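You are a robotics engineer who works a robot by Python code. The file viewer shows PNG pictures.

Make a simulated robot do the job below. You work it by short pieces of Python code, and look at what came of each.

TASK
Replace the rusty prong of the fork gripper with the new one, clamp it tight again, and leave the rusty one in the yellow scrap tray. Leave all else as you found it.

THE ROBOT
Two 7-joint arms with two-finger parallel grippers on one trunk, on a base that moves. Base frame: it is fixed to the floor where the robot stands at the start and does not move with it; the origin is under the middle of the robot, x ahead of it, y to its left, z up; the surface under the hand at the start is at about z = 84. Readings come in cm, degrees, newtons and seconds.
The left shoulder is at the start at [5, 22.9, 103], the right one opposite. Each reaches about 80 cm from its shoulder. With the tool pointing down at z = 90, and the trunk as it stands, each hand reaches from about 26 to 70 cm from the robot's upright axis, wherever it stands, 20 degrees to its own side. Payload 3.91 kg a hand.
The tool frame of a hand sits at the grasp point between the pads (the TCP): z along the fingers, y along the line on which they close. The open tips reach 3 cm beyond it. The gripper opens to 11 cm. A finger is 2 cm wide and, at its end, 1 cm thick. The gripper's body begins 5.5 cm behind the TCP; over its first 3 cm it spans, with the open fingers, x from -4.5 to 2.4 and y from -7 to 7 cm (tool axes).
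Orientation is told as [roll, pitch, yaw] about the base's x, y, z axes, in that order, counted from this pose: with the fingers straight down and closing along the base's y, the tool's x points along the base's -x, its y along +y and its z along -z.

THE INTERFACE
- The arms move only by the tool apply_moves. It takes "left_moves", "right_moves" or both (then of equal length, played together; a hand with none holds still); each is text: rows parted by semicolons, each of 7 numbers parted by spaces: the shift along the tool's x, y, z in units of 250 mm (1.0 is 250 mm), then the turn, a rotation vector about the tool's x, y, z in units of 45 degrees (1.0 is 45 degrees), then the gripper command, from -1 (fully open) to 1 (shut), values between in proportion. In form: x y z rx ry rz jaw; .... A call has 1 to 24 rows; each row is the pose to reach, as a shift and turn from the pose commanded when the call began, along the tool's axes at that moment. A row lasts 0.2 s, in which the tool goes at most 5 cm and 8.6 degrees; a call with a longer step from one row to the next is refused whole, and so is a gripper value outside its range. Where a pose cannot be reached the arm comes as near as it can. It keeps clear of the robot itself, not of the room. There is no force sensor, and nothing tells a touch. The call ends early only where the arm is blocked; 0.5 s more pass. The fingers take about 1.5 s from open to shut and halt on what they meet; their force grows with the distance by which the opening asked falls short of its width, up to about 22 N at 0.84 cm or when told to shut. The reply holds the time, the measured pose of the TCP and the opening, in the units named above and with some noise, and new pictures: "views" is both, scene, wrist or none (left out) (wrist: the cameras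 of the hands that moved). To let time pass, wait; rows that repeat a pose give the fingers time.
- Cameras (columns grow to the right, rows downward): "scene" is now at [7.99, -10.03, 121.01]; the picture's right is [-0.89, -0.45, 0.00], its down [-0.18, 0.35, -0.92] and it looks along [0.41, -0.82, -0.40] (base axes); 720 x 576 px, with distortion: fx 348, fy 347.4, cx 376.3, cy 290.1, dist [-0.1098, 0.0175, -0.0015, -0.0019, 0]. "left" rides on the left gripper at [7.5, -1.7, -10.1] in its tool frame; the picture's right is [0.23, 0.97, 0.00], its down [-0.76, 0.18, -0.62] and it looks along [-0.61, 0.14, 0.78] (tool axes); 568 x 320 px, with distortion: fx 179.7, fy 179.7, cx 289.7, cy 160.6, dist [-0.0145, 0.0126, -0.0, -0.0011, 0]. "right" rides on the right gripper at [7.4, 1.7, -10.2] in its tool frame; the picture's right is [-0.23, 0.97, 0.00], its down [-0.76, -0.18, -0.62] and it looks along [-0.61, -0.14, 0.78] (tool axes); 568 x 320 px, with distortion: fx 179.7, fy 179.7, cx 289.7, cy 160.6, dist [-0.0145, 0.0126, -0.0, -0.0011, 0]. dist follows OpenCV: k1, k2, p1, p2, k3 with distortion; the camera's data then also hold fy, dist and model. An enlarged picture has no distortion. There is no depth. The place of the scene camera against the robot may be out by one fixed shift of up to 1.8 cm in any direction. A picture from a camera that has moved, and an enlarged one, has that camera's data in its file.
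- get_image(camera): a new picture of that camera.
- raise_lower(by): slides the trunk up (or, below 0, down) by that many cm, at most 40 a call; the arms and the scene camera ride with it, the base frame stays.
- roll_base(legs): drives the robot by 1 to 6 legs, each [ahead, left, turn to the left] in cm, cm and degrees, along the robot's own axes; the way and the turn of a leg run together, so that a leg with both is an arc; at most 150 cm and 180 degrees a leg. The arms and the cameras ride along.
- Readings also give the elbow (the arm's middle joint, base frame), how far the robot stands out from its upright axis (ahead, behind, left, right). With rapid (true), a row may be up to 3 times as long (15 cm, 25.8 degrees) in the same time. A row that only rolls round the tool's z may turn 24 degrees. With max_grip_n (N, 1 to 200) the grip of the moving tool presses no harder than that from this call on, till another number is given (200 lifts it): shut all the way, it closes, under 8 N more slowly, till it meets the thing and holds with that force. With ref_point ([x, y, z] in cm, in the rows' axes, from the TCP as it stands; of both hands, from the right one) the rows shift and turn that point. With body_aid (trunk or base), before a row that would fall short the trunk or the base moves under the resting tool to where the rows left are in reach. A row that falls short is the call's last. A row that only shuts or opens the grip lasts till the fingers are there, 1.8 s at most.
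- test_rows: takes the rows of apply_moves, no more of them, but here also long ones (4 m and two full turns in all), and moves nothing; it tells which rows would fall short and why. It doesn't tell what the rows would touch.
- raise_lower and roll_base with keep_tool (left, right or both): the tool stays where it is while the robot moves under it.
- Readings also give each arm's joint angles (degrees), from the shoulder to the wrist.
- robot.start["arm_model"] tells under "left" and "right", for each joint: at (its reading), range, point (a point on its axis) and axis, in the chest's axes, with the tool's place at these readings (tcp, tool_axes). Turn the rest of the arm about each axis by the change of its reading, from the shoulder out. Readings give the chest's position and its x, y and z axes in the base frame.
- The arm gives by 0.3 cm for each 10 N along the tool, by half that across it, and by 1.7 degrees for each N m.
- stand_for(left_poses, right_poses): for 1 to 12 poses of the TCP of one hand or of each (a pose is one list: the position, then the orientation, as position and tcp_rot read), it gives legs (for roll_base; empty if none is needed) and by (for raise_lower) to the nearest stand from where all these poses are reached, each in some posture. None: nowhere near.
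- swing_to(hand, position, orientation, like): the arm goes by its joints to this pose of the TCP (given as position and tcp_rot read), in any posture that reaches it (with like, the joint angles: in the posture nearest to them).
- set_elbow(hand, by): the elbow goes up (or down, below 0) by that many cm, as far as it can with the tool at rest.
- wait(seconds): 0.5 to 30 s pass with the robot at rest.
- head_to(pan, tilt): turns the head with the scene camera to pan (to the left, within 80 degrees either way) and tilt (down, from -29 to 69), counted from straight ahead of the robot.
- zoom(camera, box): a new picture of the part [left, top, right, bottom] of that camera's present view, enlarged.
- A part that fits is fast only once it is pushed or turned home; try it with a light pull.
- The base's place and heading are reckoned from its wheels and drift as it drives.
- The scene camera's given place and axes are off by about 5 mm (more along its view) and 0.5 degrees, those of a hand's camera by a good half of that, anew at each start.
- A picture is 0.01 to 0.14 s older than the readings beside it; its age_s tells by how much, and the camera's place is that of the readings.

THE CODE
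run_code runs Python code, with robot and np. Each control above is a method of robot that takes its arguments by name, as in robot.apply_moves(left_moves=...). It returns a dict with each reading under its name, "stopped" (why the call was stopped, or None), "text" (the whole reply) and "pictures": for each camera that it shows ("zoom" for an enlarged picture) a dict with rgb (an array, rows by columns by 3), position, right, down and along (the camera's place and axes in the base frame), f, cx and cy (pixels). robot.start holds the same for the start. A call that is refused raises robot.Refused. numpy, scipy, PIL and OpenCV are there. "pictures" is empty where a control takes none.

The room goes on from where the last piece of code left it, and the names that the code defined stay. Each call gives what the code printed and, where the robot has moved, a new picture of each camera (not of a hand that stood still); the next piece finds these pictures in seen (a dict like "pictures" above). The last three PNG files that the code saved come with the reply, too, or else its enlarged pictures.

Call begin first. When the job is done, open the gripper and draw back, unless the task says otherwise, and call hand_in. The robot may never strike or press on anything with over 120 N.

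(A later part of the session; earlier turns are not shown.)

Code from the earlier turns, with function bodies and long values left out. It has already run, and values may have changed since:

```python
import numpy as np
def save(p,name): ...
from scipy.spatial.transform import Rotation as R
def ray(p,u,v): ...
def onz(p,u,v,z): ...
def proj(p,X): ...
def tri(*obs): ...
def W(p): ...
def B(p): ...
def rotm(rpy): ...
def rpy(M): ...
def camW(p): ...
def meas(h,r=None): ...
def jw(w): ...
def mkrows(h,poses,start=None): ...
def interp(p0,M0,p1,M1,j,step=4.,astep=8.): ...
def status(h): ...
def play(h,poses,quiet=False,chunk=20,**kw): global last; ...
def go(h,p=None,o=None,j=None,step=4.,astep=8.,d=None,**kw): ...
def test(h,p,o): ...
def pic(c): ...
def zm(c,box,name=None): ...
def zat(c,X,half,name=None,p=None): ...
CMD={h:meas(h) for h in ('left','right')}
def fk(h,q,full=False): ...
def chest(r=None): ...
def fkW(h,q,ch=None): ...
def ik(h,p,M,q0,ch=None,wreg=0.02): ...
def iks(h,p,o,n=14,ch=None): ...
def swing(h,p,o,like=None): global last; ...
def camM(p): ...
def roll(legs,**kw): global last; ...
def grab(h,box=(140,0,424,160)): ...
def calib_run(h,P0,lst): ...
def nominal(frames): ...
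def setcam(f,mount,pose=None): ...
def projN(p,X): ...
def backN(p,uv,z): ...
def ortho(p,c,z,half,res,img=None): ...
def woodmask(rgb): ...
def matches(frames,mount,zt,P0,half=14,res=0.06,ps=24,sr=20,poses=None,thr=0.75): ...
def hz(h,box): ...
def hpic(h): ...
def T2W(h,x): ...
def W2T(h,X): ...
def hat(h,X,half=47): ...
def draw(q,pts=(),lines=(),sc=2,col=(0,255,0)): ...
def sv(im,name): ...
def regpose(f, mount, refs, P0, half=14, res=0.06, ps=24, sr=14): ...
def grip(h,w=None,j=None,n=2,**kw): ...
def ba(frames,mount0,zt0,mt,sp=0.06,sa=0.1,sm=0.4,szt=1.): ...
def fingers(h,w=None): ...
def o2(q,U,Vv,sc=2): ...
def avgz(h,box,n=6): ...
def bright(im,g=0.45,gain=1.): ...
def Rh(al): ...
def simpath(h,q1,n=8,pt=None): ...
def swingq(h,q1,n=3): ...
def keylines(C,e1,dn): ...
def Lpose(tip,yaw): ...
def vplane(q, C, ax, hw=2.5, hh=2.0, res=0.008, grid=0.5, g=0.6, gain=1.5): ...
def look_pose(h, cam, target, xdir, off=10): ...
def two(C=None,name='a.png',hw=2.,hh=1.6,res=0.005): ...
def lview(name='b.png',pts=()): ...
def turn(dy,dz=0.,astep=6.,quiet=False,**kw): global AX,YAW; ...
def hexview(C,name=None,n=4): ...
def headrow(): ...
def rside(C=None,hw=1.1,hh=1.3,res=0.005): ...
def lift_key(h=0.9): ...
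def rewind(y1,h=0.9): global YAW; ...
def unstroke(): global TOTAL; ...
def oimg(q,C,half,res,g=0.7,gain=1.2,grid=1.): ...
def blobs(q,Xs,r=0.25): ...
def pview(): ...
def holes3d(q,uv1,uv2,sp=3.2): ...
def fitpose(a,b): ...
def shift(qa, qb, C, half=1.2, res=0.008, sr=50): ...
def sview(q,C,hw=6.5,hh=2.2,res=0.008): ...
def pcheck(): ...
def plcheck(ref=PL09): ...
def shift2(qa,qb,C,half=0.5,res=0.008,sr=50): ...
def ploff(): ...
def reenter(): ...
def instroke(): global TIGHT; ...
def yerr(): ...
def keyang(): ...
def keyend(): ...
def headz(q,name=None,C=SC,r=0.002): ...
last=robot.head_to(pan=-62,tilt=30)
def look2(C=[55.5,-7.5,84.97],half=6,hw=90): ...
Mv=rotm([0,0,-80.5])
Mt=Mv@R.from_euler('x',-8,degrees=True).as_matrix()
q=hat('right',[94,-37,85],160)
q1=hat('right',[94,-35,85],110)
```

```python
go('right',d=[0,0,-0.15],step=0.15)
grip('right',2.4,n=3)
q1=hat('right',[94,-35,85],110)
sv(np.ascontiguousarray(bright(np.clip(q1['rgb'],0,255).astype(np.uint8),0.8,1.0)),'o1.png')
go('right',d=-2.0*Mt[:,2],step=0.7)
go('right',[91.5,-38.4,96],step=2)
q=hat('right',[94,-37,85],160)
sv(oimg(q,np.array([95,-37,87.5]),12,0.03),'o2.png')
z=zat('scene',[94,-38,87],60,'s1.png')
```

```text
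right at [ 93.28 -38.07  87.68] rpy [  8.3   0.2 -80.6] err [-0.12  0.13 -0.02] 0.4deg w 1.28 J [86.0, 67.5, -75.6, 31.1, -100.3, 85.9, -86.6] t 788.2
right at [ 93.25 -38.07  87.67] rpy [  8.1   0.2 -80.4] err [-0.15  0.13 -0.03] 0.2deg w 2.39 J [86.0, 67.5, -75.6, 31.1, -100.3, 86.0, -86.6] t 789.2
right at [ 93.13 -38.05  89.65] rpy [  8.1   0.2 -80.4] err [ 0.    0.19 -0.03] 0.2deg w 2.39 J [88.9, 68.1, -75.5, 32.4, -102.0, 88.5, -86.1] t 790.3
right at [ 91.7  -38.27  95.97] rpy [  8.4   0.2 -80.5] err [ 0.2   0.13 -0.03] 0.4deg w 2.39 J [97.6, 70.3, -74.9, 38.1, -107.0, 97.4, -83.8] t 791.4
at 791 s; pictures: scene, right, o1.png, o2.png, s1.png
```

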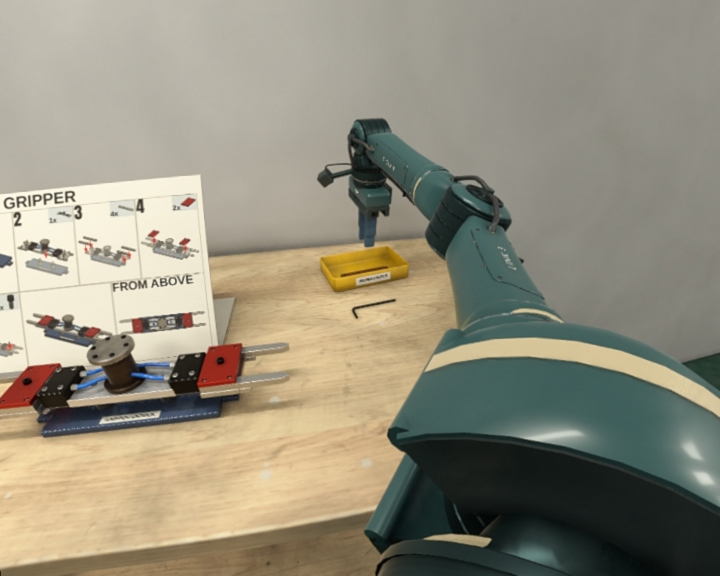

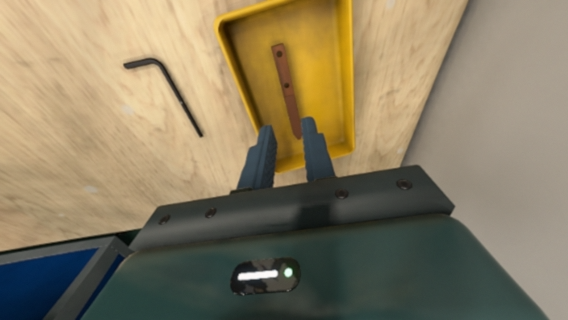

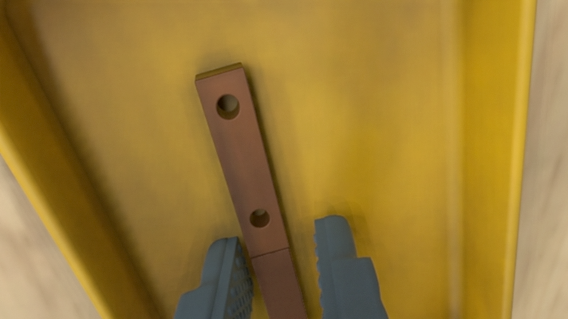

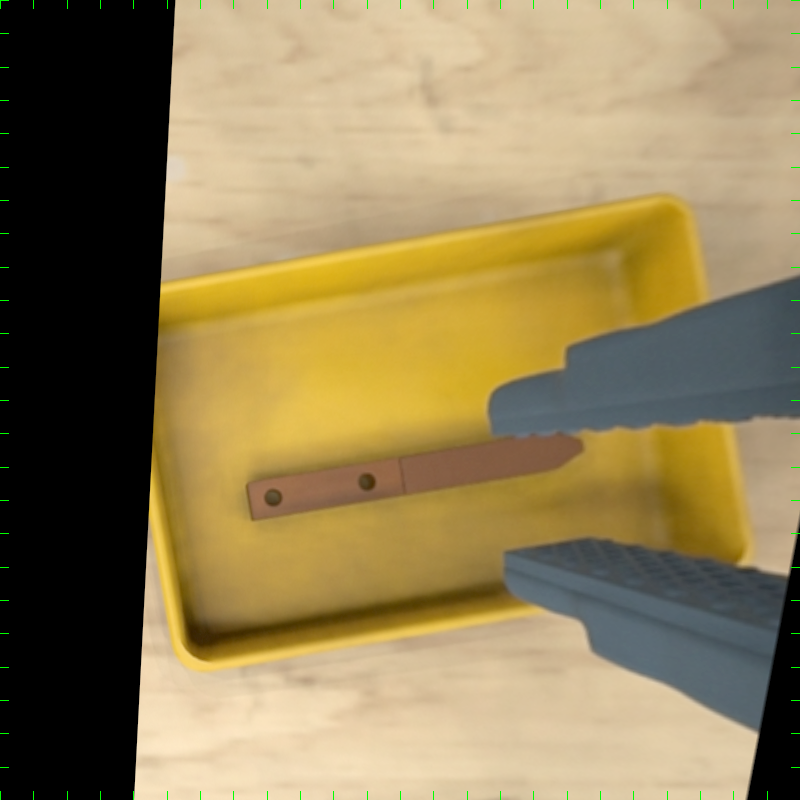

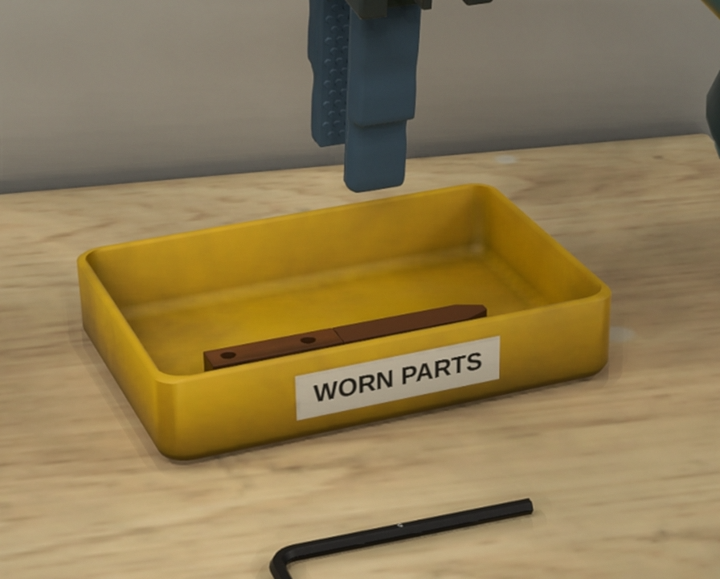

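```python
go('right',[78,-35,102],rotm([0,0,-85]),step=3)
go('right',[60,-21,101],rotm([0,0,-90]),step=3)
q=hat('right',[61.5,-14,90],100)
sv(oimg(q,np.array([61.5,-14.5,90.3]),8,0.02),'o1.png')
go('right',[54,-30,104],rotm([0,0,-90]),step=3,j=-1)
grip('right',j=-1,n=2)
z=zat('scene',[61,-14,89],55,'s1.png')
r=robot.head_to(pan=-42,tilt=30)
z=zat('scene',[62,3,88],230,'s2.png')
```

```text
right at [ 77.98 -34.89 101.83] rpy [  0.1   0.3 -85. ] err [-0.02  0.11 -0.17] 0.3deg w 2.39 J [120.3, 84.4, -93.6, 78.9, -92.2, 116.3, -51.2] t 793.2
right at [ 59.84 -20.78 100.9 ] rpy [  0.3   0.3 -90. ] err [-0.16  0.22 -0.1 ] 0.4deg w 2.39 J [134.1, 76.2, -109.8, 116.0, -70.8, 105.9, 0.6] t 795.6
right at [ 55.36 -27.19 103.04] rpy [  0.2   0.3 -90. ] err [ 1.36  2.81 -0.96] 0.4deg w 10.98 J [143.1, 87.6, -106.8, 127.4, -64.7, 116.2, 5.4] t 797.0
right at [ 55.37 -27.18 103.04] rpy [  0.1   0.3 -90. ] err [ 1.37  2.82 -0.96] 0.3deg w 10.98 J [143.0, 87.5, -106.9, 127.3, -64.6, 116.2, 5.4] t 797.5
at 799 s; pictures: scene, right, o1.png, s1.png, s2.png
```

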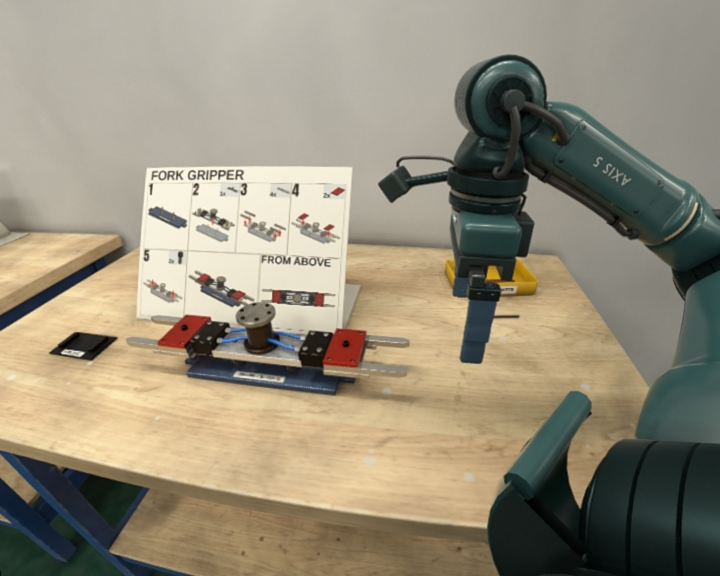

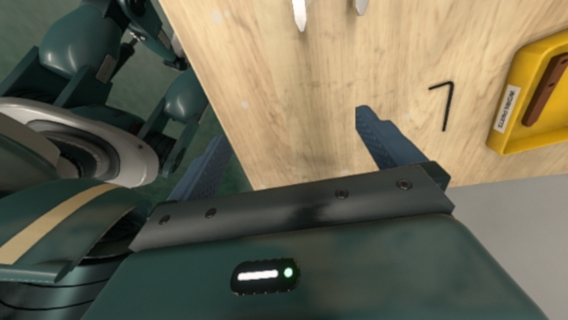

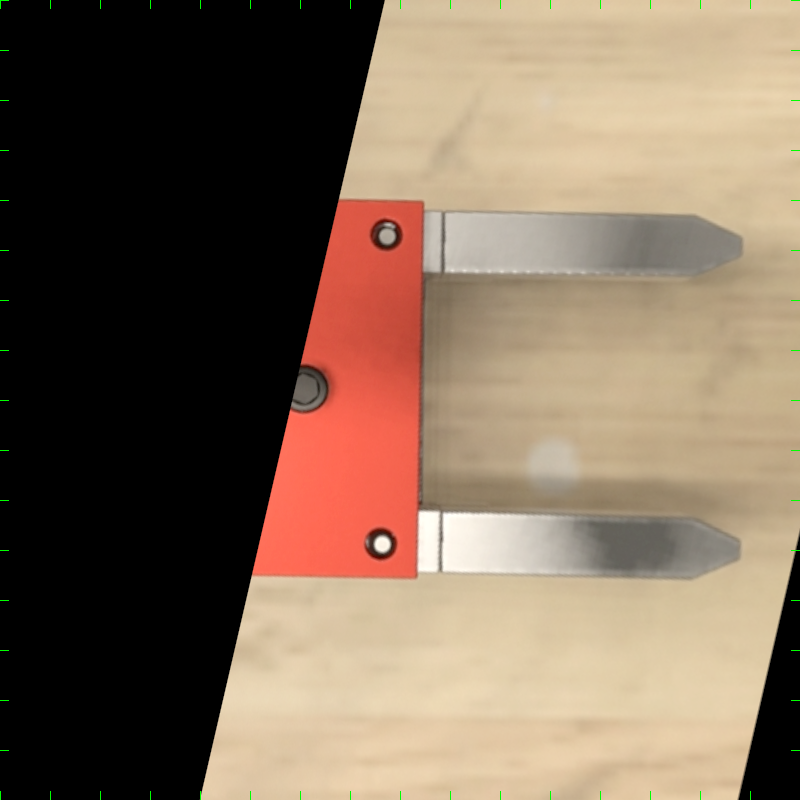

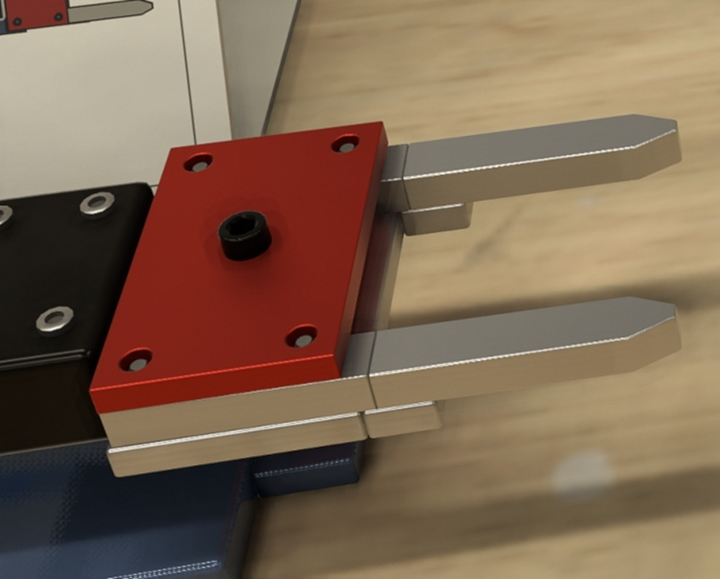

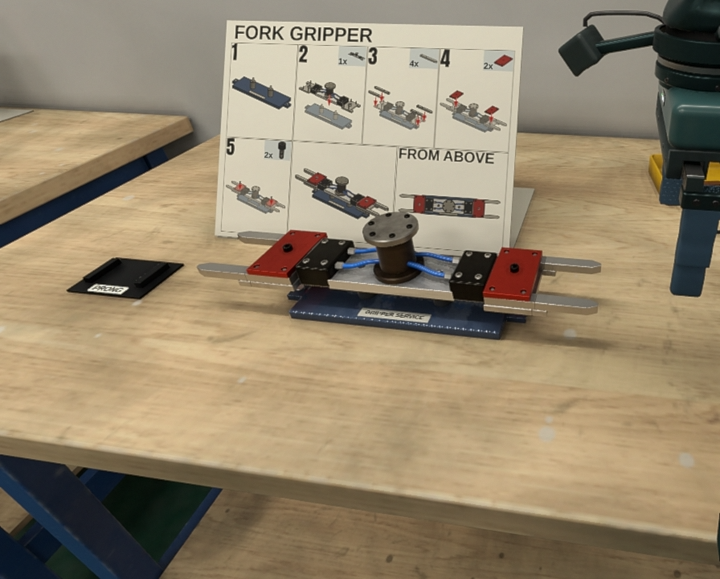

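```python
print(last['text'][:600])
CMD['right']=meas('right')
test('right',[63,-34,110],rotm([0,0,-100]))
go('right',[63,-34,110],rotm([0,0,-100]),step=3)
r=robot.head_to(pan=-52,tilt=30)
z=zat('scene',[88,-37,86],70,'s1.png')
print(r['left_gripper_width'],r['right_gripper_width'])
```

```text
t: 797.5
left_position: [5.05, -25.81, 109.21]
left_tcp_rot: [-0.1, -0.2, 31.3]
left_gripper_width: 2.45
left_joint angles: [139.0, 62.8, -105.6, 108.7, 120.5, -109.3, 47.8]
left_elbow: [-22.2, -19.3, 117.16]
right_position: [32.41, -86.39, 103.04]
right_tcp_rot: [0.1, 0.3, -108.3]
right_gripper_width: 10.98
right_joint angles: [143.0, 87.5, -106.9, 127.3, -64.6, 116.2, 5.4]
right_elbow: [24.89, -111.76, 107.76]
right joints allow a turn about the tool's z of: [160.0, -170.0]
trunk travel left (down, up): [-27.6, 22.7]
robot x, y, heading: [-9.63, -69.95, 31.5]
stands out: [40.6, 29.5, 56.3, 6
right hand would fall short: row 1 (row 1: joint 6 at its end (1 is at the shoulder); short by 12.4 cm and 10.0 degrees; another posture of the arm reaches the last pose; with body_aid the robot looks for a place from which the rows are in reach)
right at [ 55.38 -27.17 103.04] rpy [  0.2   0.4 -90. ] err [-7.62  6.83 -6.96] 10.0deg w 10.98 J [143.0, 87.5, -106.9, 127.3, -64.7, 116.2, 5.4] t 799.0
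2.45 10.98
at 800 s; pictures: scene, s1.png
```

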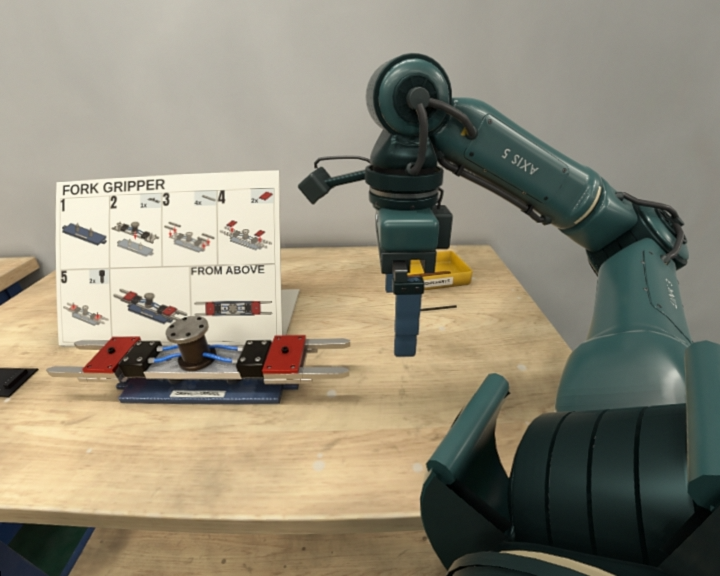

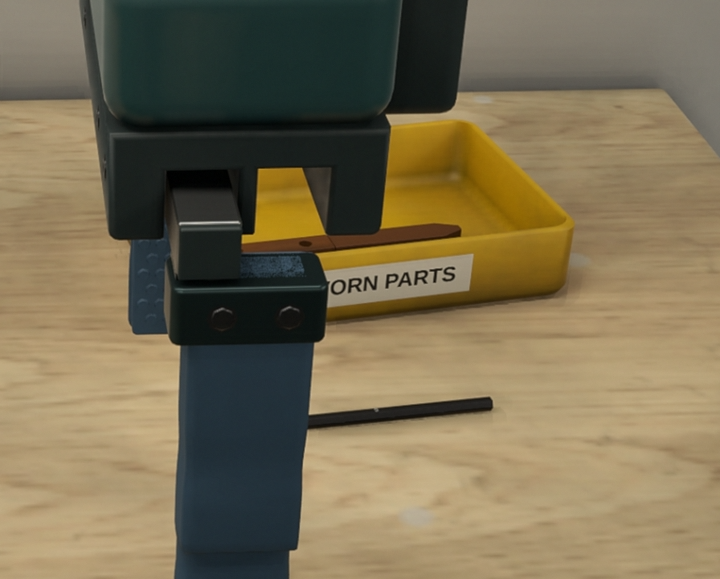

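```python
last=robot.raise_lower(by=12)
print(last['stopped'])
CMD['right']=meas('right'); CMD['left']=meas('left')
grip('left',j=-1,n=2)
status('right')
r=robot.head_to(pan=-50,tilt=38)
z=zat('scene',[75,-25,86],140,'s1.png')
```

```text
None
left at [ 10.19  21.76 121.1 ] rpy [-0.1 -0.2 49.6] err [ 0.   -0.01  0.03] 0.1deg w 10.97 J [139.2, 62.7, -105.8, 108.6, 120.6, -109.3, 47.7] t 803.8
right at [ 55.33 -27.14 115.  ] rpy [  0.    0.4 -90. ] err [-0.01 -0.    0.05] 0.0deg w 10.98 J [146.0, 87.3, -109.8, 127.2, -64.5, 116.2, 5.4] t 803.8
at 805 s; pictures: scene, right, left, s1.png
```

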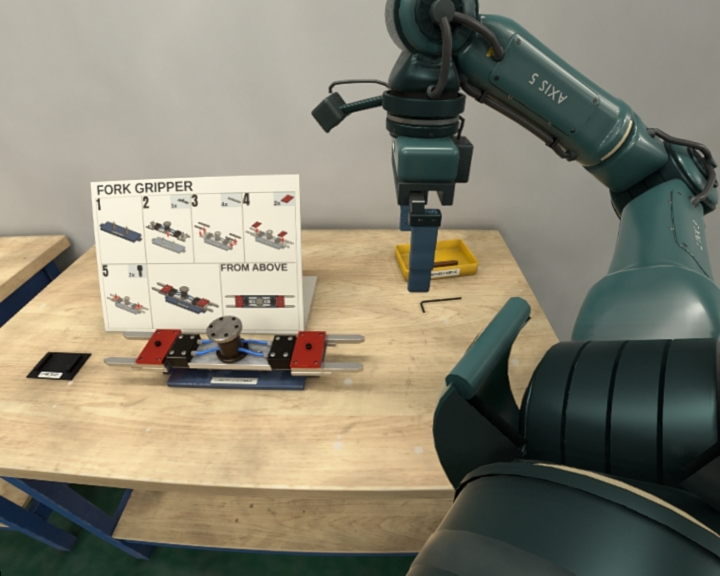

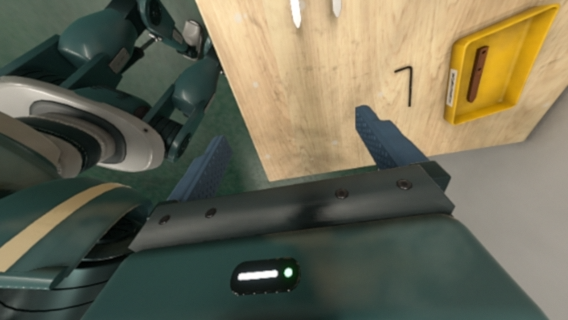

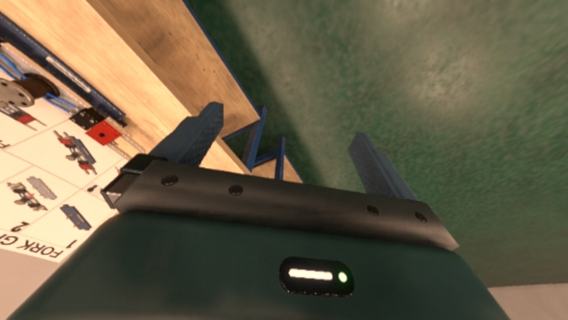

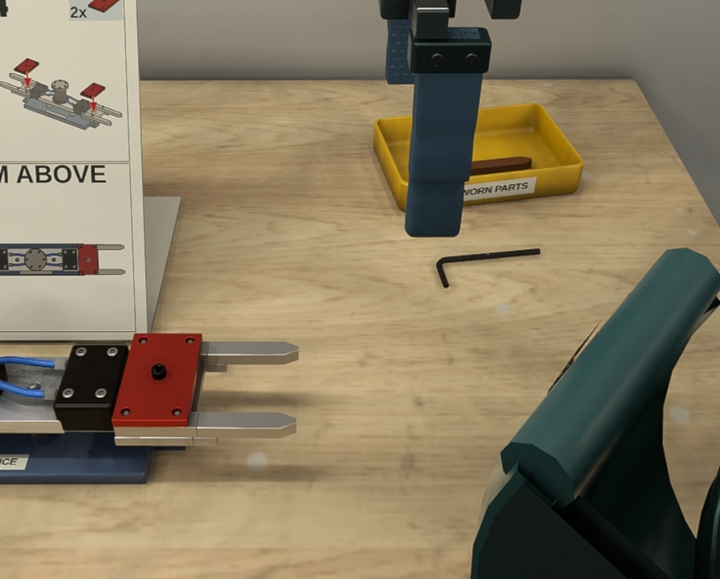

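Request:
hand_in()

```text
Handed in.
```

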